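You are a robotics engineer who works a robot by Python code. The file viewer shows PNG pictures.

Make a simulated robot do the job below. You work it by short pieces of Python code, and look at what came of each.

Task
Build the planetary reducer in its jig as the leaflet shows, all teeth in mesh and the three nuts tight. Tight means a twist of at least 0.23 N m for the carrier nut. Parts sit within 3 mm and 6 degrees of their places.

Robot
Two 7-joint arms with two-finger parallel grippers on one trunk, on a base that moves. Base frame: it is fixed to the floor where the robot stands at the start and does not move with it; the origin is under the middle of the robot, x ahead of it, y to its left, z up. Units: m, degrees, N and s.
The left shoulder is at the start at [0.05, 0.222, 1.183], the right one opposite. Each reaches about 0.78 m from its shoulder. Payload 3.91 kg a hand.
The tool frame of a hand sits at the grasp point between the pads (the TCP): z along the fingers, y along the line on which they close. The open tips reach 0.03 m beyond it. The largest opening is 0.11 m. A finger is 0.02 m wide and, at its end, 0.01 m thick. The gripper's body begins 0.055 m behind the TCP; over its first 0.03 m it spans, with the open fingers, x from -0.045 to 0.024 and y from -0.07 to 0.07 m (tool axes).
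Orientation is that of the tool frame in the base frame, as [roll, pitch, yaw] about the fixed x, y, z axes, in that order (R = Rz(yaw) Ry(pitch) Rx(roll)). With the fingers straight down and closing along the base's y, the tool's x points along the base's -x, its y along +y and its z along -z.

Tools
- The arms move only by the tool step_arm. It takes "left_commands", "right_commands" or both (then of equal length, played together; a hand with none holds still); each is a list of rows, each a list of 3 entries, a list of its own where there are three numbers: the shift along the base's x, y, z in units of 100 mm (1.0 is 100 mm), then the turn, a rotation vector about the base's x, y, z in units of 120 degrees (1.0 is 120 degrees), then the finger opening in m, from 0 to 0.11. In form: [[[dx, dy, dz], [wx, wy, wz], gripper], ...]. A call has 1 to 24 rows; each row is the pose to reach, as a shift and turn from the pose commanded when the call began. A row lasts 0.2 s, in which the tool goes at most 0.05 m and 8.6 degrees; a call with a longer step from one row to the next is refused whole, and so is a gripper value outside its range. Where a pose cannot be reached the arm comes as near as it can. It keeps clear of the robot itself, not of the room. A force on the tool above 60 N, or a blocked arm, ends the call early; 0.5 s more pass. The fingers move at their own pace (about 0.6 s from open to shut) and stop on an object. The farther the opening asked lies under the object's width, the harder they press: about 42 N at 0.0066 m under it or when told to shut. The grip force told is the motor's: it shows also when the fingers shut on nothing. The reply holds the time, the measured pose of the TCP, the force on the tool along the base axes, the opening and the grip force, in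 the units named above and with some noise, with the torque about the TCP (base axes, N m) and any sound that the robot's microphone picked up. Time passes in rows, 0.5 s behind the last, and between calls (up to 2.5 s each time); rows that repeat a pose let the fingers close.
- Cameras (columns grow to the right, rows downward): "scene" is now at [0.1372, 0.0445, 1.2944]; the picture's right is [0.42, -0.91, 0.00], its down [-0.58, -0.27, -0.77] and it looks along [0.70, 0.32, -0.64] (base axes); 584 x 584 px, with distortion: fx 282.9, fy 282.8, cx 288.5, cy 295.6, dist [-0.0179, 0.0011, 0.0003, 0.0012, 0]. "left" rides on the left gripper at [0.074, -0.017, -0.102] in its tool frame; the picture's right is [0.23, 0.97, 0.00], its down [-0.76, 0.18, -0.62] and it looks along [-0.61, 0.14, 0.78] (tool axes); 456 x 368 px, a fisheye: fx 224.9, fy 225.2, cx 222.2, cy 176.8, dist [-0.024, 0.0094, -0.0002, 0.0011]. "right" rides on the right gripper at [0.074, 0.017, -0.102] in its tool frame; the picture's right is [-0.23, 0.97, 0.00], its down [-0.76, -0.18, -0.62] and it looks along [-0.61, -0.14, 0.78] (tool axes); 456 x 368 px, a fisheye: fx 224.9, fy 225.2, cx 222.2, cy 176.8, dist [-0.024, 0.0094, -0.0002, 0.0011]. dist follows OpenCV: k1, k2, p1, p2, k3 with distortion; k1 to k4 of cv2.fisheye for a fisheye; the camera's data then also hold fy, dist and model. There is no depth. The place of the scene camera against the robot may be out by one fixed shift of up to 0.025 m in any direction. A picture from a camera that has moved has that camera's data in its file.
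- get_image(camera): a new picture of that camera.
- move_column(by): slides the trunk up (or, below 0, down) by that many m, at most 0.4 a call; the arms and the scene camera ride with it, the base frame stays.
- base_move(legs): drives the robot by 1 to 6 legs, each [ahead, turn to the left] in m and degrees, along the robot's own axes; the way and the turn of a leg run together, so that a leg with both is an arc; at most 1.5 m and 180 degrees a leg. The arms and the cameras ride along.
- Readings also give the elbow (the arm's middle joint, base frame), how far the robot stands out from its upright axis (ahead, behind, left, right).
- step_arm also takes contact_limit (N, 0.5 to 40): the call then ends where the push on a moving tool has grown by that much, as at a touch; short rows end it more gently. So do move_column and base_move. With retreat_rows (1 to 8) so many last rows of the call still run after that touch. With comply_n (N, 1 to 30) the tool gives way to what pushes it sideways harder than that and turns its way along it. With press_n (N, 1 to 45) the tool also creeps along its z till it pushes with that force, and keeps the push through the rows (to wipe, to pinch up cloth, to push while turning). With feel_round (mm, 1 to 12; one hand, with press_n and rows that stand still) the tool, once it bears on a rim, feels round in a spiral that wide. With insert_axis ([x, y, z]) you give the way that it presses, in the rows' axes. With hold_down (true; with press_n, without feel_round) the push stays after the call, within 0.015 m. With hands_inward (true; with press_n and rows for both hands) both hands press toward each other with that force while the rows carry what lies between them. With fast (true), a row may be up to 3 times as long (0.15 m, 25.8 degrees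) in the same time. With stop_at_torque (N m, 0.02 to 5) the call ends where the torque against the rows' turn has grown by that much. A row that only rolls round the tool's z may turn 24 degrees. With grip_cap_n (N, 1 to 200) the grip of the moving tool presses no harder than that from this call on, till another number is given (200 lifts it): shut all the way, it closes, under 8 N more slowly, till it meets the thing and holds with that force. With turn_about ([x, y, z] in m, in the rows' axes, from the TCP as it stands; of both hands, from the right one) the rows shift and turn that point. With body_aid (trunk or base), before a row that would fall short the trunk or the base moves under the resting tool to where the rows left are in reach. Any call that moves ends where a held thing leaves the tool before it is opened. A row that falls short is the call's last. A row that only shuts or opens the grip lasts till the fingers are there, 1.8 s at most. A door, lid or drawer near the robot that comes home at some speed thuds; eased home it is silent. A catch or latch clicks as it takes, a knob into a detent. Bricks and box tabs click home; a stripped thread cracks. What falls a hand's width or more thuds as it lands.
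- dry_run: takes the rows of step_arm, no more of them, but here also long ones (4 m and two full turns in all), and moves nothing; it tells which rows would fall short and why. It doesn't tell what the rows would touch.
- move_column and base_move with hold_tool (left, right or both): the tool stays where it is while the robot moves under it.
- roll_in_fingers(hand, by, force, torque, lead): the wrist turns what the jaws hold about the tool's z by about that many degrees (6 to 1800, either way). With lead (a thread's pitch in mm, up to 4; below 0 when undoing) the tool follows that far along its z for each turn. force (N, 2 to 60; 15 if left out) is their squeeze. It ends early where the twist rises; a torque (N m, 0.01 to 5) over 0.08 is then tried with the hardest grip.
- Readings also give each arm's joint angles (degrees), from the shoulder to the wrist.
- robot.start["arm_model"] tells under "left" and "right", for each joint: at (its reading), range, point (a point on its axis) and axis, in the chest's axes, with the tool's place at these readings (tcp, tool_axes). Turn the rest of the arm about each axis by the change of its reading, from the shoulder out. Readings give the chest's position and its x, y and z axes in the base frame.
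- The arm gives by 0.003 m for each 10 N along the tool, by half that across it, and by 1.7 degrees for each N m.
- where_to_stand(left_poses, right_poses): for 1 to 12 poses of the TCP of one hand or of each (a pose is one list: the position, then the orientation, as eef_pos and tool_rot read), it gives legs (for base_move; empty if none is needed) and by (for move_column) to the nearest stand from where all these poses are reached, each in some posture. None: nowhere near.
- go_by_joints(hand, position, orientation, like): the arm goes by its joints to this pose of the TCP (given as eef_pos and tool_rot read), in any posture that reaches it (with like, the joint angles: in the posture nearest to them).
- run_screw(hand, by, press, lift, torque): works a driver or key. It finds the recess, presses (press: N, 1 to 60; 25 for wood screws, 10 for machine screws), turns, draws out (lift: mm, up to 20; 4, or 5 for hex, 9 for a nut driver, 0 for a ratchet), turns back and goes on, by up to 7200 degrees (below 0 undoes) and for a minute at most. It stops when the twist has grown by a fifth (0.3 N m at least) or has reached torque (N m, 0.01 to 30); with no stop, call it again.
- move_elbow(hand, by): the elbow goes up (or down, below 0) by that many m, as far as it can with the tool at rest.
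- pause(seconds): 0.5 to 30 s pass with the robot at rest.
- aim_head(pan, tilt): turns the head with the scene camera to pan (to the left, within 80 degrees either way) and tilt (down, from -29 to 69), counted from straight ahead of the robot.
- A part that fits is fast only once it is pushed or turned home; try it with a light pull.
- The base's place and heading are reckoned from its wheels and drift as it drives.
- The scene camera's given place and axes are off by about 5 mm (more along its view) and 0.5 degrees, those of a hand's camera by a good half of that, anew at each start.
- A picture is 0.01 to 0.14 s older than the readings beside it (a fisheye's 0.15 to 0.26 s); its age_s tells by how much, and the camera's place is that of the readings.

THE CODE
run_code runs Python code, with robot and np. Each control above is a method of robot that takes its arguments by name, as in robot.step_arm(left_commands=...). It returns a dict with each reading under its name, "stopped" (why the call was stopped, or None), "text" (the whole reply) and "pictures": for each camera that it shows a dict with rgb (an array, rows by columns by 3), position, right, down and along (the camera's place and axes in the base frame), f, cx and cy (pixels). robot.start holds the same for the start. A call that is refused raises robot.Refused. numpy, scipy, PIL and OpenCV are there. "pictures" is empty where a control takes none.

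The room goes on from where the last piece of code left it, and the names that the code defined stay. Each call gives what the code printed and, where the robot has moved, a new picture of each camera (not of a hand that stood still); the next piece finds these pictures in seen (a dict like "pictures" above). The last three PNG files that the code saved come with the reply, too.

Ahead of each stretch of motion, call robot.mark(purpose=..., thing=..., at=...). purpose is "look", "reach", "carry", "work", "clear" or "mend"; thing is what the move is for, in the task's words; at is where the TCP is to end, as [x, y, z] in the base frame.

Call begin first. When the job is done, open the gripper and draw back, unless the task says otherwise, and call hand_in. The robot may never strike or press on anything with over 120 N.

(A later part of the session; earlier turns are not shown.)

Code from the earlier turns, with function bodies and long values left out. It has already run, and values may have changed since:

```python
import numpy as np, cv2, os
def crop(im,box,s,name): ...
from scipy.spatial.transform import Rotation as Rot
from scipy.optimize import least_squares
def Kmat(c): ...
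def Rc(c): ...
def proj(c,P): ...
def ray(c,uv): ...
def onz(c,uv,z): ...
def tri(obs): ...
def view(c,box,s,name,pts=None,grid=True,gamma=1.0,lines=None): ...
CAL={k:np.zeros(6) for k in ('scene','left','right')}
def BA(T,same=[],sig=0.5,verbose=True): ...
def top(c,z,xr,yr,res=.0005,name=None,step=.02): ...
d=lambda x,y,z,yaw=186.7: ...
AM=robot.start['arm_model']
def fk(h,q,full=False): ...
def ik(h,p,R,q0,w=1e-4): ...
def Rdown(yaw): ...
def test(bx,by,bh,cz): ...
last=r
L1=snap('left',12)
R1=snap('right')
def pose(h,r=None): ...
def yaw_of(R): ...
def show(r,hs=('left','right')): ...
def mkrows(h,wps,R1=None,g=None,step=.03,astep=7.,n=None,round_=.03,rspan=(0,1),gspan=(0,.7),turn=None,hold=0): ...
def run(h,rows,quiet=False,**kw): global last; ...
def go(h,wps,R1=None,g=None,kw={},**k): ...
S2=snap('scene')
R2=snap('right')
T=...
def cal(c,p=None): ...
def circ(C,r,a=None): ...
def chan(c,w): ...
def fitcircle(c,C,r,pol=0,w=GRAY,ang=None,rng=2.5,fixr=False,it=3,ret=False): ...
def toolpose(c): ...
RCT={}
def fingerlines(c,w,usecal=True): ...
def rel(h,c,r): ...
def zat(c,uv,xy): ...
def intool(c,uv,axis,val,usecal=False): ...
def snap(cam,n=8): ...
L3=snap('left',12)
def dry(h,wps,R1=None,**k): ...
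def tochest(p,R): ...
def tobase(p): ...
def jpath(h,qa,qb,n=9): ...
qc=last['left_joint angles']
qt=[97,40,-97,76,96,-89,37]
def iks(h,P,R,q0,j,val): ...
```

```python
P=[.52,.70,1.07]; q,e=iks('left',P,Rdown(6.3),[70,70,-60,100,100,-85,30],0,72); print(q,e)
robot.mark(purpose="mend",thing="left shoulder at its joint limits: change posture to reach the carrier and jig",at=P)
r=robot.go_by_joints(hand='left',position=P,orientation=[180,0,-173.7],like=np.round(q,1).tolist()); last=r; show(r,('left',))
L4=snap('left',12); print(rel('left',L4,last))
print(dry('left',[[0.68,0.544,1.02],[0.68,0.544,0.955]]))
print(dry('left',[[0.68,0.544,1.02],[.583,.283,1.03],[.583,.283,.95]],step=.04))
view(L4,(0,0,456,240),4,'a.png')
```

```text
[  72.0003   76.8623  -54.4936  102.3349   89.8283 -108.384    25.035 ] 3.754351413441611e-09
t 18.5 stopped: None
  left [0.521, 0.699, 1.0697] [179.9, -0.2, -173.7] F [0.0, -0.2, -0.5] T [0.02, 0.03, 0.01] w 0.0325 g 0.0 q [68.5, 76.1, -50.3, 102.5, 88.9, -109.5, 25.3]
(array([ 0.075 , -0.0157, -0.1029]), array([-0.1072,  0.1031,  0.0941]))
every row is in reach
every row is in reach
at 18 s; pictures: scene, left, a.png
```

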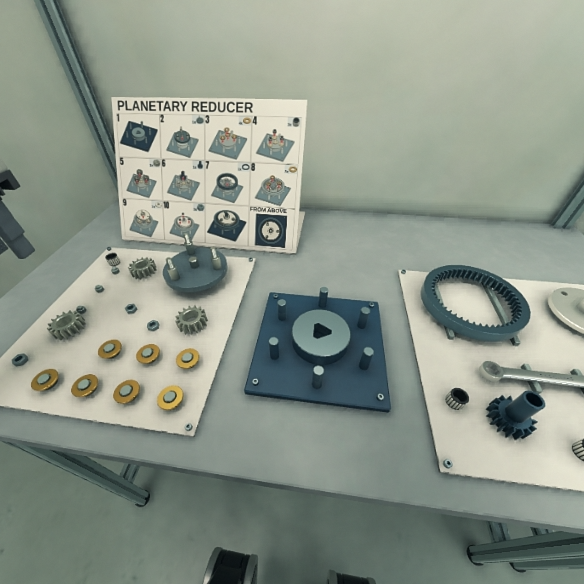

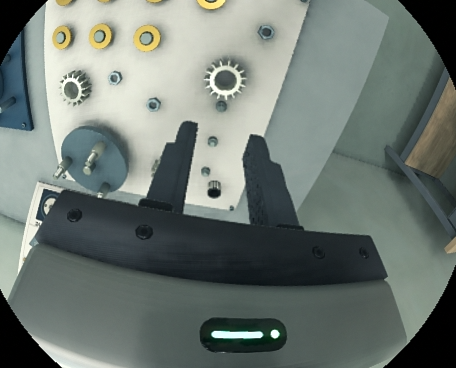

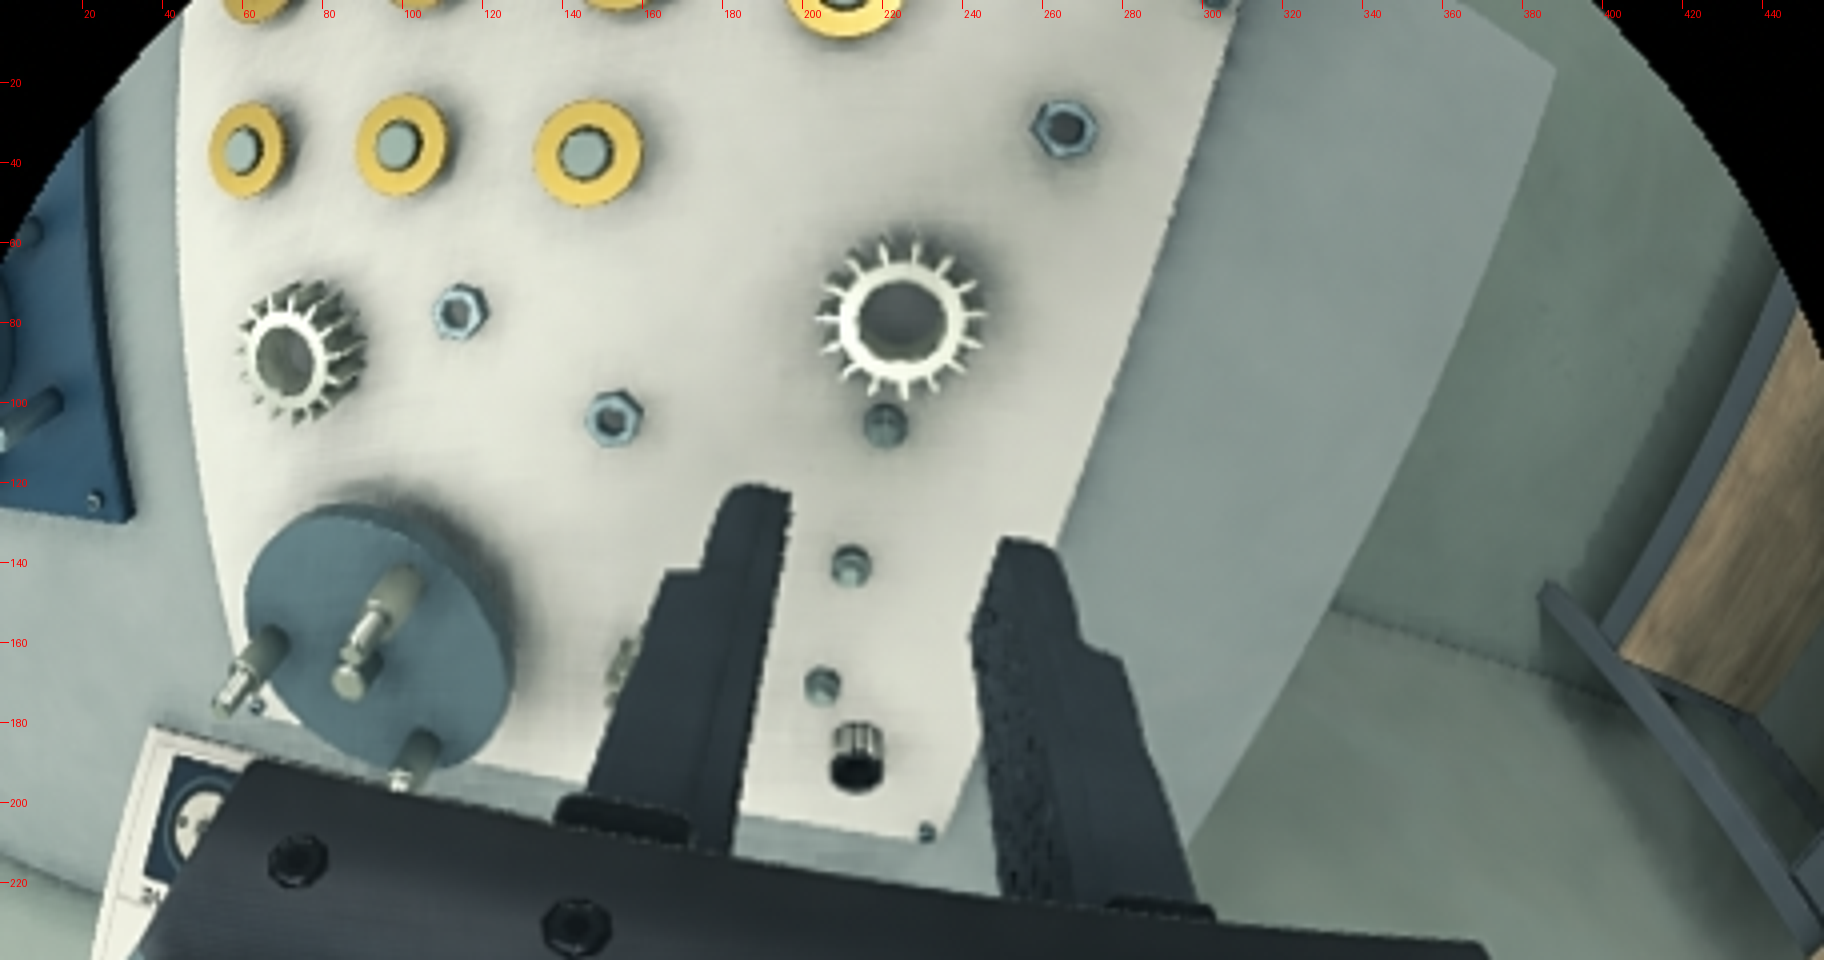

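```python
print(intool(L1,[(137.6,112.6),(302.5,146.3)],0,.0105),intool(L3,[(197.3,122.4),(249.8,133.4)],0,.0105))
print(intool(L1,[(136.4,138.5),(292.2,167.6)],0,-.0105),intool(L3,[(242.3,158)],0,-.0105))
T['pBL']=[o for o in T['pBL'] if o[0] is not R2]+[(L3,(46.25,7.75))]
T['pFL']=[o for o in T['pFL'] if o[0] is not R2]
T['pBR']=[o for o in T['pBR'] if o[0] is not L1]
del T['pB']
T['JFL']=[(S2,(275.1,294)),(L3,(77.5,48.3)),(L4,(23.3,124.5))]
T['JNL']=[(S2,(254.6,379.6)),(L1,(53.1,82.4)),(R1,(231,64.3))]
T['JNR']=[(S2,(380.5,395.1)),(R1,(134.7,92.8)),(R2,(346.5,94.3))]
T['LmFR']=[(S2,(250.4,257.6)),(L3,(134.8,139.5)),(L4,(63.5,176))]
T['LmFL']+=[(L3,(362.5,184.8)),(L4,(231.3,207.8))]
T['w5'].append((L4,(59.8,37)));T['w6'].append((L4,(99,35.8)));T['w7'].append((L4,(145.8,37.8)))
T['sA']=[(S2,(167.7,257.4)),(L3,(264.9,88.9))]
T['sB']=[(S2,(185.2,232.4)),(L3,(236,174.8))]
T['sC']=[(S2,(212.6,246.4)),(L3,(162.5,119)),(L4,(55.5,176))]
T['s0']=[(S2,(192.4,257.7)),(L3,(221,114.8)),(L4,(86.3,170.3))]
T['N2']=[(S2,(129.8,306.5)),(L3,(331,37.5)),(L4,(152.5,104.5)),(L1,(170.8,147.5))]
T['B3']=[(S2,(110,255.3)),(L3,(364,163)),(L4,(213.5,192.8)),(L1,(214.3,205.5))]
SAME=[['pF','pFL','pFR','pBL','pBR'],['w%d'%i for i in range(1,8)],['RmNL','LmNR','LmFL','LmFR'],['JFL','JNL','JNR'],['sA','sB','sC']]
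def BA2(T,same,sig=.25,perr=.0007,rerr=.08,verbose=True,fixcal=False):
    keys=list(T); names=['scene','left','right']; pics=[]
    for k in keys:
        for c,uv in T[k]:
            if not any(c is d for d in pics): pics.append(c)
    P0=[tri([(cal(c),uv) for c,uv in T[k]])[0] for k in keys]
    npic=len(pics); o=18+6*npic
    x0=np.r_[np.concatenate([CAL[n] for n in names]),np.concatenate([c.get('err',np.zeros(6)) for c in pics]),np.concatenate(P0)]
    pr={'scene':np.r_[[.015]*3,[np.radians(.5)]*3],'left':np.r_[[.0017,.0017,.0025],[np.radians(.25)]*3],'right':np.r_[[.0017,.0017,.0025],[np.radians(.25)]*3]}
    ob=[([j for j,k in enumerate(keys) for d,uv in T[k] if d is c],np.array([uv for k in keys for d,uv in T[k] if d is c])) for c in pics]
    pe=np.r_[[perr]*3,[np.radians(rerr)]*3]
    def f(x):
        r=[x[6*i:6*i+6]/pr[n] for i,n in enumerate(names)]; P=x[o:].reshape(-1,3)
        for i,c in enumerate(pics):
            e=x[18+6*i:24+6*i]; d={k:v for k,v in c.items() if k not in('rgb','rgbf')}; d['err']=e; j=names.index(c['name'])
            r.append(e/pe); r.append(((proj(cal(d,x[6*j:6*j+6]),P[ob[i][0]])-ob[i][1])/sig).ravel())
        for g in same:
            z=np.array([P[keys.index(k),2] for k in g]); r.append((z-z.mean())/.0002)
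        return np.concatenate(r)
    s=least_squares(f,x0,x_scale=.001,loss='soft_l1',f_scale=2)
    for i,n in enumerate(names): CAL[n]=s.x[6*i:6*i+6].copy()
    for i,c in enumerate(pics): c['err']=s.x[18+6*i:24+6*i].copy()
    P=dict(zip(keys,s.x[o:].reshape(-1,3)))
    print('cost',s.cost)
    for n in names: print(n,CAL[n][:3]*1000,np.degrees(CAL[n][3:]))
    if verbose:
        for c in pics: print(c['name'],c['position'],np.round(c['err'][:3]*1000,1),np.round(np.degrees(c['err'][3:]),2))
        for k in keys: print(k,P[k],[tuple(np.round(proj(cal(c),P[k])[0]-uv,1).tolist()) for c,uv in T[k]])
    return P
PP=BA2(T,SAME)
```

```text
[[ 0.0105 -0.0597  0.0331]
 [ 0.0105  0.0578  0.0337]] [[ 0.0105 -0.0186  0.0335]
 [ 0.0105  0.0171  0.0334]]
[[-0.0105 -0.0602  0.0342]
 [-0.0105  0.0589  0.0358]] [[-0.0105  0.0179  0.0344]]
cost 46.900463252104686
scene [  3.264  -15.0318 -22.5129] [-0.1611 -0.5488 -0.0278]
left [ 0.2889 -2.5354  2.1167] [-0.5414 -0.0461 -0.0041]
right [ 0.3917  2.7921 -2.6732] [-0.0138 -0.2746 -0.2152]
scene [0.3092 0.2785 1.2848] [ 0. -0. -0.] [-0.   -0.01 -0.  ]
right [0.4242 0.3546 1.2609] [0.1 0.1 0.9] [ 0.01 -0.01 -0.05]
left [0.3325 0.6432 1.2552] [ 0.4 -0.3  0.1] [-0.04 -0.02  0.08]
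right [0.4048 0.0097 1.2027] [ 0.1 -0.  -0.4] [-0.01 -0.02  0.03]
left [0.6087 0.5198 1.1215] [-0.9 -0.3 -1. ] [ 0.05  0.03 -0.02]
left [0.4486 0.675  1.1728] [0.2 0.7 0.4] [-0.04 -0.02 -0.06]
pF [0.5075 0.2741 0.9336] [(-0.0, -0.2), (-0.1, 0.1), (-0.0, -0.2), (0.1, -0.1)]
pFL [0.5383 0.3444 0.9336] [(-0.0, -0.1), (-0.1, 0.0), (0.0, -0.2)]
pFR [0.5528 0.212  0.9337] [(0.1, -0.2), (0.2, -0.2), (-0.1, -0.1)]
pBL [0.6143 0.3528 0.9336] [(-0.0, -0.0), (0.0, -0.0), (0.0, -0.3), (-0.0, 0.1)]
pBR [0.629  0.2202 0.9336] [(0.1, -0.2), (0.0, -0.2)]
sunT [0.5188 0.025  0.9496] [(-0.2, -0.1), (-0.1, -0.2), (-0.3, 0.3)]
RmNL [0.446  0.1071 0.8926] [(-0.1, 0.3), (0.1, 0.3), (-0.3, 0.2)]
LmNR [0.4116 0.4237 0.8926] [(0.0, 0.1), (-0.0, 0.3), (0.0, -0.1)]
LmFL [0.7229 0.7896 0.8926] [(-0.2, 0.1), (-0.1, -0.2), (0.1, 0.1), (-0.1, 0.2)]
w1 [0.4384 0.4623 0.9034] [(-0.1, -0.2), (-0.1, -0.2), (-0.0, -0.0)]
w2 [0.4315 0.5257 0.9034] [(0.1, 0.0), (0.1, 0.0), (-0.0, -0.0)]
w3 [0.4246 0.5887 0.9033] [(-0.3, -0.1), (-0.2, -0.0), (-0.1, 0.1)]
w4 [0.4175 0.6523 0.9034] [(0.1, 0.1), (-0.0, 0.1), (0.2, -0.2)]
w5 [0.4999 0.4688 0.9035] [(0.1, 0.0), (-0.1, -0.1), (0.0, 0.1), (0.2, -0.0)]
w6 [0.4929 0.5324 0.9034] [(0.1, -0.0), (0.0, -0.0), (0.0, 0.0), (0.0, -0.1)]
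w7 [0.486  0.5955 0.9034] [(-0.1, 0.1), (-0.1, 0.1), (-0.0, 0.1), (0.1, 0.0)]
JFL [0.6595 0.3769 0.9001] [(0.1, -0.1), (0.2, -0.2), (-0.3, 0.3)]
JNL [0.489  0.3584 0.9002] [(0.1, 0.2), (0.1, 0.2), (0.1, 0.0)]
JNR [0.5077 0.1875 0.9001] [(0.2, 0.1), (0.2, -0.2), (0.0, 0.2)]
LmFR [0.7594 0.4605 0.8926] [(0.0, 0.1), (-0.1, 0.1), (0.2, -0.1)]
sA [0.6394 0.5619 0.965 ] [(-0.1, 0.1), (-0.0, 0.0)]
sB [0.7177 0.5703 0.9651] [(0.2, 0.1), (0.1, 0.0)]
sC [0.6857 0.4989 0.965 ] [(-0.1, 0.7), (0.0, 0.0), (-0.4, 0.6)]
s0 [0.6801 0.5433 0.9382] [(-0.1, -0.3), (-0.1, -0.0), (0.2, -0.2)]
N2 [0.5726 0.6219 0.8952] [(0.1, 0.0), (-0.0, -0.1), (0.0, -0.0), (0.1, 0.3)]
B3 [0.6831 0.7439 0.9081] [(0.1, -0.7), (-0.1, -0.2), (0.0, -0.3), (0.2, 0.3)]
at 18 s; pictures: none, as the robot has not moved
```

```python
L1['read']={'left_eef_pos':[0.4041,0.6668,1.1533],'left_tool_rot':[179.85,0.1,-174.5]}
R1['read']={'right_eef_pos':[0.4988,0.3443,1.1613],'right_tool_rot':[-180,0,-174.55]}
R2['read']={'right_eef_pos':[0.4792,0.0001,1.0992],'right_tool_rot':[-179.9,-0.2,-173.4]}
RCT['left']=Rc({'right':[0.228,0.9737,0],'down':[-0.761,0.178,-0.624],'along':[-0.6076,0.142,0.7814]})
RCT['right']=Rc({'right':[-0.228,0.9737,0],'down':[-0.761,-0.178,-0.624],'along':[-0.6076,-0.142,0.7814]})
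PCT={'left':np.array([.074,-.017,-.102]),'right':np.array([.074,.017,-.102])}
MODE=['read']
def cal(c,p=None):
    h=c['name']
    if p is None: p=CAL[h]
    if h!='scene' and MODE[0]=='read':
        t,Rt=pose(h,c['read']); pos=t+Rt@PCT[h]; R=Rt@RCT[h]
    else: pos=c['position']; R=Rc(c)
    d=dict(c); e=c.get('err',np.zeros(6))
    d['position']=pos+(p[:3] if h=='scene' else R@p[:3])+e[:3]
    R2_=R@Rot.from_rotvec(p[3:6]+e[3:]).as_matrix(); d['right'],d['down'],d['along']=R2_.T
    return d
for m in ('given','read'):
    MODE[0]=m; print(m); PP=BA2(T,SAME,perr=.0002,rerr=.04,verbose=False); print(PP['s0'],PP['pF'])
```

```text
given
cost 57.92698323879809
scene [  3.5093 -15.2332 -22.6973] [-0.0598 -0.5462 -0.1284]
left [ 0.3816 -3.613   2.1486] [-0.7857 -0.0896 -0.1724]
right [ 0.3763  4.1257 -2.7619] [-0.0333 -0.2921 -0.3215]
[0.6808 0.5432 0.9385] [0.5083 0.2739 0.934 ]
read
cost 56.42722829848027
scene [  2.9406 -16.7529 -22.2244] [-0.0901 -0.5573  0.0286]
left [ 1.2688 -2.3217  1.7885] [-0.7623 -0.1302 -0.0594]
right [-0.3841  3.3809 -1.4235] [-0.0324 -0.2331 -0.1261]
[0.682  0.5431 0.9375] [0.5083 0.2725 0.9327]
at 18 s; pictures: none, as the robot has not moved
```

```python
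FING={'left':[(.1102,1,-1,(137.6,112.6)),(.1102,1,1,(302.5,146.3)),(.0325,1,-1,(197.3,122.4)),(.0325,1,1,(249.8,133.4)),(.1102,-1,-1,(136.4,138.5)),(.1102,-1,1,(292.2,167.6)),(.0325,-1,1,(242.3,158))],
      'right':[(.1097,1,1,(305.3,112.6)),(.1097,-1,1,(306.3,138)),(.1097,1,-1,(143.5,146.3)),(.1097,-1,-1,(153.5,167.6))]}
def toolcam(h,p=None):
    c=dict(L1 if h=='left' else R1); c['err']=np.zeros(6); c['read']={h+'_eef_pos':[0,0,0],h+'_tool_rot':[0,0,0]}
    return cal(c,p)
FN=np.zeros(4)
def BA3(T,same,sig=.25,perr=.0005,rerr=.07,verbose=True):
    global FN
    keys=list(T); names=['scene','left','right']; pics=[]
    for k in keys:
        for c,uv in T[k]:
            if not any(c is d for d in pics): pics.append(c)
    P0=[tri([(cal(c),uv) for c,uv in T[k]])[0] for k in keys]
    npic=len(pics); o=22+6*npic
    x0=np.r_[np.concatenate([CAL[n] for n in names]),FN,np.concatenate([c.get('err',np.zeros(6)) for c in pics]),np.concatenate(P0)]
    pr={'scene':np.r_[[.015]*3,[np.radians(.5)]*3],'left':np.r_[[.0017,.0017,.003],[np.radians(.3)]*3],'right':np.r_[[.0017,.0017,.003],[np.radians(.3)]*3]}
    ob=[([j for j,k in enumerate(keys) for d,uv in T[k] if d is c],np.array([uv for k in keys for d,uv in T[k] if d is c])) for c in pics]
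    pe=np.r_[[perr]*3,[np.radians(rerr)]*3]
    def fr(x,h):
        j=names.index(h); n=x[18:22]
        Q=[[n[0]+sx*(.01+n[1]),sy*(w/2+.0005+n[2]),.03+n[3]] for w,sx,sy,uv in FING[h]]
        return proj(toolcam(h,x[6*j:6*j+6]),Q)-np.array([a[3] for a in FING[h]])
    def f(x):
        r=[x[6*i:6*i+6]/pr[n] for i,n in enumerate(names)]+[x[18:22]/[.0003,.0005,.0005,.001]]; P=x[o:].reshape(-1,3)
        for h in FING: r.append(fr(x,h).ravel()/.5)
        for i,c in enumerate(pics):
            e=x[22+6*i:28+6*i]; d=dict(c); d['err']=e; j=names.index(c['name'])
            r.append(e/pe); r.append(((proj(cal(d,x[6*j:6*j+6]),P[ob[i][0]])-ob[i][1])/sig).ravel())
        for g in same:
            z=np.array([P[keys.index(k),2] for k in g]); r.append((z-z.mean())/.0002)
        return np.concatenate(r)
    s=least_squares(f,x0,x_scale=.001,loss='soft_l1',f_scale=2,max_nfev=40)
    for i,n in enumerate(names): CAL[n]=s.x[6*i:6*i+6].copy()
    FN=s.x[18:22].copy()
    for i,c in enumerate(pics): c['err']=s.x[22+6*i:28+6*i].copy()
    P=dict(zip(keys,s.x[o:].reshape(-1,3)))
    print('cost',s.cost,'FN',FN*1000)
    for n in names: print(n,CAL[n][:3]*1000,np.degrees(CAL[n][3:]))
    if verbose:
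        for h in FING: print(h,np.round(fr(s.x,h),1).tolist())
        for c in pics: print(c['name'],c['position'],np.round(c['err'][:3]*1000,1),np.round(np.degrees(c['err'][3:]),2))
    if verbose>1:
        for k in keys: print(k,P[k],[tuple(np.round(proj(cal(c),P[k])[0]-uv,1).tolist()) for c,uv in T[k]])
    return P
PP=BA3(T,SAME,verbose=2)
for z in (.920,.922,.924):
    print(z,[fitcircle(c,[.681,.543,z],.058,pol=-1,rng=4,ang=a) for c,a in ((L3,np.r_[70:260:4]),(L4,np.r_[-60:40:4]),(S2,np.r_[60:110:3,280:340:3]))])
```

```text
cost 55.12015872833315 FN [ 0.034  -0.3356  0.4795 -0.5368]
scene [  4.4555 -16.7543 -25.7625] [-0.0695 -0.5751  0.1391]
left [ 1.0162 -0.6702  5.0577] [-0.5482 -0.0905  0.141 ]
right [-0.5473  1.0924  2.2674] [-0.126  -0.1724  0.0266]
left [[-0.1, 0.1], [0.4, 0.1], [-0.4, 0.1], [0.2, 0.0], [0.2, -0.0], [0.1, 0.5], [-0.4, -0.4]]
right [[-0.4, -0.1], [-0.2, -0.1], [0.0, -0.2], [0.4, -0.0]]
scene [0.3092 0.2785 1.2848] [ 0. -0. -0.] [-0.   -0.01  0.  ]
right [0.4242 0.3546 1.2609] [0.2 0.  0.6] [-0.01 -0.01 -0.06]
left [0.3325 0.6432 1.2552] [ 0.4 -0.2 -0.1] [-0.03  0.02  0.01]
right [0.4048 0.0097 1.2027] [0.2 0.1 0.1] [-0.02  0.01  0.07]
left [0.6087 0.5198 1.1215] [-0.3 -0.8 -1.3] [ 0.07 -0.04 -0.03]
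left [0.4486 0.675  1.1728] [-0.4  0.9  0.3] [-0.03 -0.    0.02]
pF [0.5097 0.2729 0.9293] [(-0.0, -0.1), (-0.1, 0.1), (-0.0, -0.2), (0.1, 0.0)]
pFL [0.541  0.3435 0.9293] [(-0.0, -0.1), (-0.1, 0.1), (0.1, -0.2)]
pFR [0.5549 0.2105 0.9294] [(0.1, -0.1), (0.2, -0.2), (-0.1, 0.0)]
pBL [0.6176 0.3518 0.9293] [(0.0, -0.1), (0.1, 0.0), (0.1, -0.3), (-0.1, 0.1)]
pBR [0.6317 0.2185 0.9293] [(0.1, -0.2), (0.1, -0.2)]
sunT [0.5201 0.0236 0.9457] [(-0.2, -0.1), (-0.1, -0.2), (-0.3, 0.3)]
RmNL [0.4477 0.1058 0.8883] [(-0.2, 0.2), (0.1, 0.1), (-0.4, 0.3)]
LmNR [0.4139 0.4236 0.8883] [(-0.0, 0.1), (-0.1, 0.4), (0.0, -0.1)]
LmFL [0.7282 0.7917 0.8884] [(-0.1, 0.3), (0.1, -0.3), (-0.1, 0.1), (-0.1, 0.2)]
w1 [0.441  0.4623 0.899 ] [(-0.1, -0.2), (-0.1, -0.1), (-0.0, -0.0)]
w2 [0.4342 0.5262 0.8991] [(0.0, 0.0), (0.0, 0.0), (0.0, -0.0)]
w3 [0.4274 0.5897 0.899 ] [(-0.3, -0.1), (-0.3, 0.0), (-0.1, 0.1)]
w4 [0.4204 0.6539 0.8991] [(0.1, 0.1), (-0.0, 0.2), (0.2, -0.2)]
w5 [0.5029 0.4688 0.8991] [(0.2, -0.0), (-0.1, -0.1), (0.1, 0.1), (0.2, -0.1)]
w6 [0.496  0.5328 0.8991] [(0.1, -0.0), (0.0, -0.0), (0.0, 0.1), (0.1, -0.1)]
w7 [0.4892 0.5964 0.8991] [(-0.0, 0.2), (-0.1, 0.1), (-0.1, 0.1), (0.1, 0.0)]
JFL [0.6633 0.3762 0.8956] [(0.2, -0.2), (0.3, -0.2), (-0.4, 0.2)]
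JNL [0.4915 0.3577 0.8957] [(0.1, 0.2), (0.1, 0.2), (0.1, 0.0)]
JNR [0.5098 0.1862 0.8957] [(0.2, 0.1), (0.2, -0.2), (0.0, 0.2)]
LmFR [0.764  0.4601 0.8884] [(0.0, 0.1), (-0.0, 0.0), (0.1, -0.1)]
sA [0.6435 0.5624 0.9611] [(-0.2, 0.1), (-0.1, 0.0)]
sB [0.7224 0.5707 0.9611] [(0.2, 0.1), (0.1, 0.0)]
sC [0.6899 0.4988 0.961 ] [(-0.1, 0.6), (0.0, 0.0), (-0.4, 0.5)]
s0 [0.6844 0.5435 0.9341] [(-0.1, -0.3), (-0.1, -0.0), (0.2, -0.2)]
N2 [0.5763 0.6229 0.8912] [(0.0, -0.0), (-0.1, -0.1), (0.0, -0.0), (0.1, 0.3)]
B3 [0.6878 0.7453 0.9045] [(0.1, -0.7), (-0.1, -0.2), (0.0, -0.2), (0.2, 0.2)]
0.92 [(array([0.683 , 0.5432, 0.92  ]), np.float64(0.05983695094490536), np.float64(0.15803127805361472)), (array([0.6844, 0.5448, 0.92  ]), np.float64(0.05795612856704266), np.float64(0.09326572137232599)), (array([0.6794, 0.5404, 0.92  ]), np.float64(0.060242671931090924), np.float64(0.13765507720731407))]
0.922 [(array([0.6822, 0.5429, 0.922 ]), np.float64(0.059222877965506154), np.float64(0.15210998871225395)), (array([0.6825, 0.5458, 0.922 ]), np.float64(0.05753728519449754), np.float64(0.0688308722018931)), (array([0.6773, 0.5387, 0.922 ]), np.float64(0.059844232225950866), np.float64(0.10171067014632099))]
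0.924 [(array([0.6815, 0.5427, 0.924 ]), np.float64(0.058596299507248185), np.float64(0.14908435906098097)), (array([0.6807, 0.5468, 0.924 ]), np.float64(0.056963582563703055), np.float64(0.10121215401688492)), (array([0.6752, 0.5371, 0.924 ]), np.float64(0.05948563645853349), np.float64(0.1016069191885544))]
at 18 s; pictures: none, as the robot has not moved
```

```python
robot.mark(purpose="reach",thing="carrier",at=[0.684,0.5435,0.951])
r=go('left',[[0.684,0.5435,1.03],[0.684,0.5435,0.975]],Rdown(6.3),g=.032,step=.035)
L5=snap('left',12); S5=snap('scene'); print(rel('left',L5,last))
view(L5,(0,0,456,240),4,'a.png',pts=proj(cal(L5),[PP[k] for k in PP]))
```

```text
t 20.8 stopped: None
  left [0.6824, 0.5443, 0.9747] [-179.7, 0.1, -173.7] F [-0.8, -1.2, -0.2] T [-0.01, -0.01, 0.0] w 0.0325 g 0.1 q [74.7, 37.7, -68.1, 75.6, 75.3, -98.5, 35.3]
  > left joints allow a turn about the tool's z of: [200.0, -140.0]
(array([ 0.0739, -0.0169, -0.1028]), array([ 0.0368, -0.078 ,  0.0754]))
at 21 s; pictures: scene, left, a.png
```

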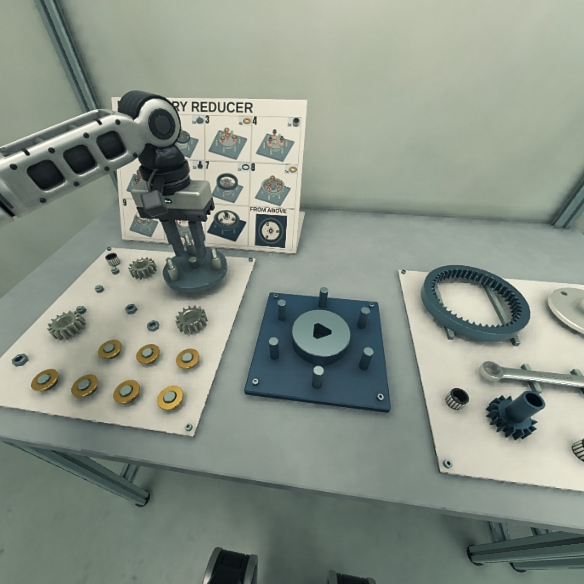

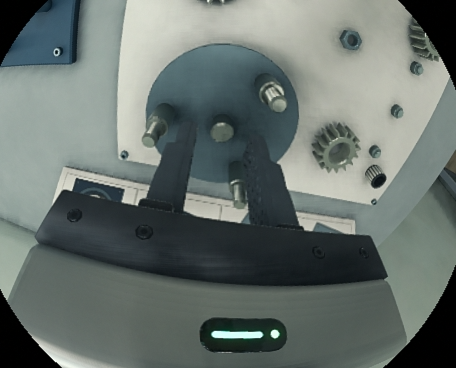

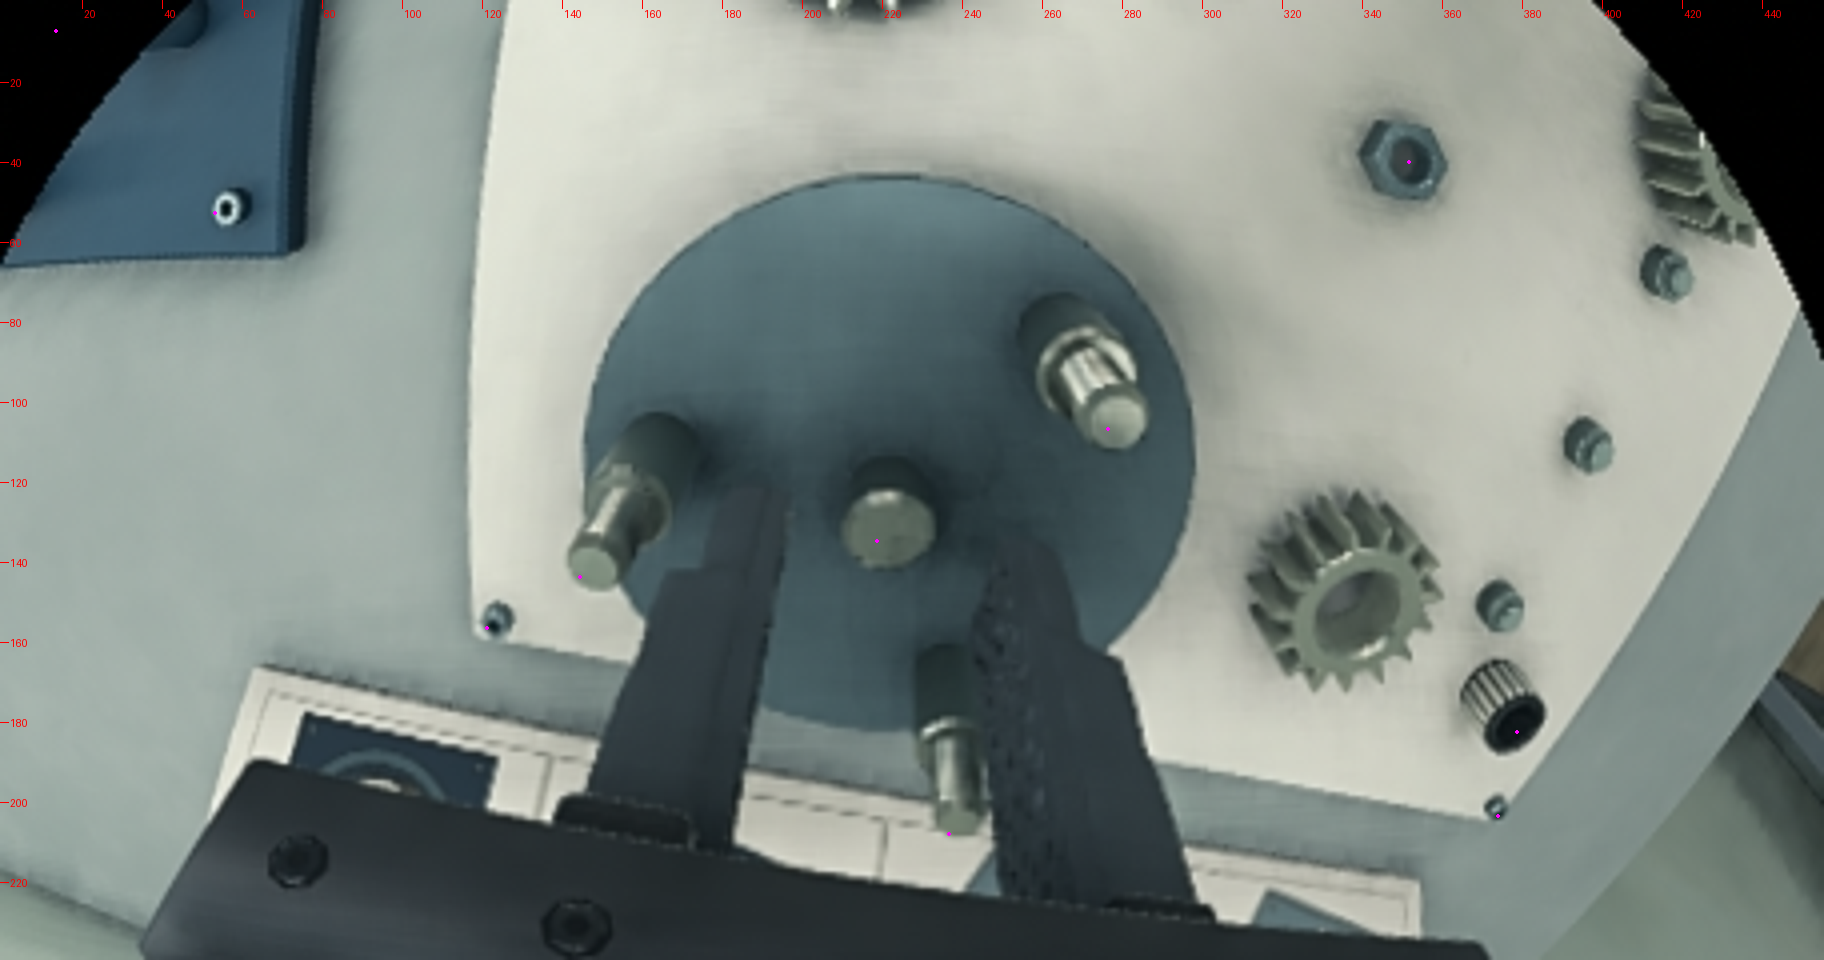

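```python
for k,uv in {'JFL':(56.3,51.8),'LmFR':(122.8,156),'LmFL':(373.3,202.5),'sA':(278.5,104.3),'sC':(148,141.3),'sB':(239.3,204.3),'s0':(221.5,132),'N2':(352,40.3),'B3':(378.5,180.5)}.items(): T[k].append((L5,uv))
PP=BA3(T,SAME,perr=.001,rerr=.12,verbose=2)
for c in (L1,L3,L4,L5,R1,R2):
    h=c['name']; t,Rt=pose(h,c['read']); print(h,'given-read',np.round((c['position']-t-Rt@PCT[h])*1000,1),np.round(np.degrees(Rot.from_matrix((Rt@RCT[h]).T@Rc(c)).as_rotvec()),2),'err',np.round(c['err'][:3]*1000,1),np.round(np.degrees(c['err'][3:]),2))
def truetool(c):
    cc=cal(c); m=toolcam(c['name']); R=Rc(cc)@Rc(m).T; return cc['position']-R@m['position'],R
p,R=truetool(L5); print(p,Rot.from_matrix(R).as_euler('xyz',degrees=True),'pin in tool',R.T@(PP['s0']-p))
for z in (.916,.918,.920,.922):
    print(z,[fitcircle(c,[.683,.543,z],.06,pol=-1,rng=4,ang=a) for c,a in ((L3,np.r_[70:260:4]),(L5,np.r_[70:260:4]),(S2,np.r_[60:110:3,280:340:3]))])
```

```text
cost 66.34978170282176 FN [ 0.0533 -0.3467  0.5169 -0.4265]
scene [  4.3615 -16.6609 -25.8676] [-0.1458 -0.6046  0.1272]
left [ 0.5073 -0.3121  4.8069] [-0.4073  0.095   0.1915]
right [-0.4582  1.304   2.653 ] [ 0.0235 -0.1978 -0.0152]
left [[0.1, 0.1], [0.2, -0.0], [-0.3, 0.1], [0.2, 0.0], [0.3, -0.0], [-0.0, 0.4], [-0.4, -0.5]]
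right [[-0.2, -0.0], [-0.0, 0.0], [-0.1, -0.1], [0.2, 0.1]]
scene [0.3092 0.2785 1.2848] [ 0.  -0.1 -0.1] [-0.01 -0.03  0.01]
right [0.4242 0.3546 1.2609] [0.4 0.5 0.6] [ 0.02  0.01 -0.1 ]
left [0.3325 0.6432 1.2552] [ 0.5 -0.4 -0.1] [-0.03  0.05  0.04]
right [0.4048 0.0097 1.2027] [ 0.2  0.  -0. ] [-0.02 -0.01  0.11]
left [0.6087 0.5198 1.1215] [-0.8 -0.3 -2.8] [-0.01 -0.06 -0.06]
left [0.4486 0.675  1.1728] [-1.   1.7  0. ] [-0.06 -0.09  0.  ]
left [0.6106 0.5199 1.0775] [ 0.7 -1.2  1.6] [0.07 0.08 0.03]
pF [0.5096 0.2732 0.928 ] [(-0.0, -0.1), (-0.1, 0.1), (-0.1, -0.2), (0.1, -0.1)]
pFL [0.5408 0.3439 0.9281] [(-0.0, -0.1), (-0.1, 0.1), (0.1, -0.2)]
pFR [0.5549 0.2107 0.9281] [(0.1, -0.1), (0.2, -0.2), (-0.1, 0.0)]
pBL [0.6174 0.3523 0.9281] [(-0.0, -0.0), (0.1, -0.0), (0.0, -0.2), (-0.1, 0.1)]
pBR [0.6317 0.2188 0.9281] [(0.1, -0.2), (0.1, -0.2)]
sunT [0.52   0.0234 0.9446] [(-0.2, -0.1), (-0.1, -0.2), (-0.3, 0.2)]
RmNL [0.4474 0.1057 0.8873] [(-0.1, 0.2), (0.1, 0.1), (-0.3, 0.2)]
LmNR [0.4133 0.424  0.8874] [(-0.0, 0.1), (0.0, 0.3), (-0.0, -0.1)]
LmFL [0.7279 0.7927 0.8873] [(-0.0, 0.1), (0.0, -0.2), (-0.2, 0.4), (-0.1, 0.2), (0.3, -0.2)]
w1 [0.4403 0.4627 0.8984] [(-0.1, -0.2), (-0.1, -0.2), (-0.1, -0.0)]
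w2 [0.4335 0.5266 0.8985] [(0.0, 0.0), (0.1, 0.0), (-0.0, -0.0)]
w3 [0.4266 0.5901 0.8984] [(-0.3, -0.1), (-0.2, -0.0), (-0.1, 0.1)]
w4 [0.4196 0.6544 0.8985] [(0.1, 0.1), (-0.0, 0.1), (0.2, -0.1)]
w5 [0.5022 0.4692 0.8985] [(0.1, -0.1), (-0.2, -0.1), (0.0, 0.1), (0.3, -0.1)]
w6 [0.4953 0.5333 0.8985] [(0.1, -0.1), (-0.0, -0.1), (0.0, 0.0), (0.1, -0.1)]
w7 [0.4884 0.5969 0.8985] [(-0.0, 0.1), (-0.1, 0.0), (-0.1, 0.1), (0.1, 0.0)]
JFL [0.663  0.3768 0.8944] [(0.1, -0.2), (0.3, -0.0), (-0.2, 0.3), (-0.1, -0.2)]
JNL [0.4911 0.3581 0.8945] [(0.1, 0.3), (0.1, 0.2), (0.1, 0.0)]
JNR [0.5096 0.1863 0.8945] [(0.2, 0.1), (0.2, -0.2), (0.0, 0.2)]
LmFR [0.7638 0.4607 0.8874] [(0.1, -0.0), (-0.2, 0.4), (0.0, 0.1), (0.2, -0.6)]
sA [0.6428 0.5626 0.9603] [(-0.1, 0.2), (-0.0, -0.1), (0.0, 0.1)]
sB [0.7212 0.571  0.9603] [(0.1, 0.3), (0.2, -0.3), (-0.1, 0.4)]
sC [0.6894 0.4992 0.9602] [(-0.1, 0.6), (-0.1, 0.2), (-0.5, 0.5), (0.1, -0.1)]
s0 [0.6835 0.5439 0.9332] [(-0.1, -0.2), (-0.0, -0.3), (0.1, -0.5), (-0.1, 0.3)]
N2 [0.5756 0.6236 0.8906] [(-0.1, -0.1), (0.2, 0.1), (0.1, 0.0), (0.1, 0.3), (-0.3, -0.3)]
B3 [0.6869 0.7461 0.9033] [(0.1, -0.6), (-0.1, -0.3), (-0.0, -0.5), (0.2, 0.1), (0.0, 0.2)]
left given-read [0.6 0.7 0.1] [ 0.01  0.01 -0.11] err [ 0.5 -0.4 -0.1] [-0.03  0.05  0.04]
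left given-read [-0.1  1.4  1.3] [ 0.09 -0.1  -0.02] err [-0.8 -0.3 -2.8] [-0.01 -0.06 -0.06]
left given-read [-1.1  1.2  0.9] [ 0.   -0.08  0.08] err [-1.   1.7  0. ] [-0.06 -0.09  0.  ]
left given-read [0.1 0.1 0.8] [ 0.04 -0.08  0.08] err [ 0.7 -1.2  1.6] [0.07 0.08 0.03]
right given-read [ 0.7  0.4 -2.4] [ 0.03  0.04 -0.01] err [0.4 0.5 0.6] [ 0.02  0.01 -0.1 ]
right given-read [0.7 1.  1.3] [0.03 0.01 0.1 ] err [ 0.2  0.  -0. ] [-0.02 -0.01  0.11]
[0.6829 0.5432 0.9762] [-179.7656    0.0095 -173.6714] pin in tool [-0.0007  0.0008  0.043 ]
0.916 [(array([0.6835, 0.544 , 0.916 ]), np.float64(0.060743943409397774), np.float64(0.14465440314561484)), (array([0.6833, 0.5441, 0.916 ]), np.float64(0.06063044464258951), np.float64(0.12222557542055208)), (array([0.6821, 0.5434, 0.916 ]), np.float64(0.060848691412831404), np.float64(0.13495127472781152))]
0.918 [(array([0.6827, 0.5438, 0.918 ]), np.float64(0.0601121170498092), np.float64(0.15644137201695085)), (array([0.6825, 0.5438, 0.918 ]), np.float64(0.059865220997224224), np.float64(0.11680602022537416)), (array([0.68  , 0.5418, 0.918 ]), np.float64(0.060471872419935235), np.float64(0.13594834614066426))]
0.92 [(array([0.682 , 0.5435, 0.92  ]), np.float64(0.05950030248641816), np.float64(0.15164599737362155)), (array([0.6816, 0.5435, 0.92  ]), np.float64(0.0590879030023309), np.float64(0.14637438176256598)), (array([0.6778, 0.5402, 0.92  ]), np.float64(0.060128783624989905), np.float64(0.10170984210745798))]
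0.922 [(array([0.6812, 0.5433, 0.922 ]), np.float64(0.05889978939904332), np.float64(0.1515654187793815)), (array([0.6807, 0.5432, 0.922 ]), np.float64(0.05832638063962447), np.float64(0.14813422292195177)), (array([0.6757, 0.5385, 0.922 ]), np.float64(0.05979902985346856), np.float64(0.09875520176890956))]
at 21 s; pictures: none, as the robot has not moved
```

```python
def rel_go(h,ds,R1=None,g=None,kw={},**k):
    p0,_=pose(h); return go(h,[p0+np.array(d) for d in ds],R1,g,kw,**k)
def grip(h,g=0.0,**kw): return run(h,[[[0,0,0],[0,0,0],g]],**kw)
robot.mark(purpose="reach",thing="carrier",at=[0.683,0.545,0.948])
r=rel_go('left',[[.0006,.0007,-.027]],Rdown(6.3),g=.024,n=4,gspan=(0,1))
r=grip('left',0.0)
```

```text
t 22.0 stopped: None
  left [0.6844, 0.5446, 0.9477] [179.8, 0.2, -173.7] F [-0.3, -0.2, 0.9] T [0.01, 0.02, -0.01] w 0.0242 g 0.1 q [73.0, 37.4, -70.5, 74.4, 74.4, -94.8, 34.9]
  > left joints allow a turn about the tool's z of: [200.0, -140.0]
t 22.6 stopped: None
  left [0.6844, 0.5445, 0.9478] [179.9, 0.2, -173.7] F [0.8, -0.2, 0.1] T [0.0, 0.05, 0.01] w 0.0156 g 41.6 q [73.0, 37.4, -70.5, 74.4, 74.4, -94.8, 34.9]
  > left joints allow a turn about the tool's z of: [200.0, -140.0]
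at 23 s; pictures: scene, left
```

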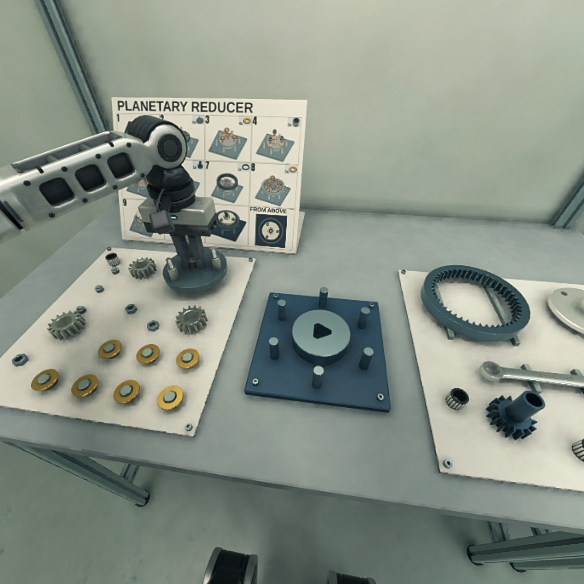

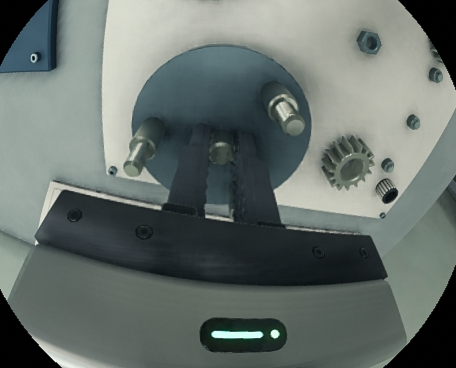

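```python
L6=snap('left',12)
robot.mark(purpose="carry",thing="carrier to the jig",at=[0.5862,0.2814,0.952])
p0,_=pose('left')
r=go('left',[[p0[0],p0[1],1.03],[0.5862,0.2814,1.03],[0.5862,0.2814,0.99]],None,step=.025,round_=.025,hold=2)
L7=snap('left',12); S7=snap('scene'); R7=snap('right')
view(L7,(0,0,456,240),4,'a.png',pts=proj(cal(L7),[PP[k] for k in PP]))
view(S7,(150,150,420,420),5,'b.png')
```

```text
t 27.3 stopped: None
  left [0.5841, 0.2827, 0.99] [179.8, 0.2, -173.7] F [0.8, 0.7, -13.1] T [-0.01, 0.0, 0.0] w 0.0156 g 41.5 q [81.6, 12.7, -80.2, 93.2, 82.0, -98.5, 80.2]
  > left joints allow a turn about the tool's z of: [250.0, -90.0]
at 27 s; pictures: scene, left, a.png, b.png
```

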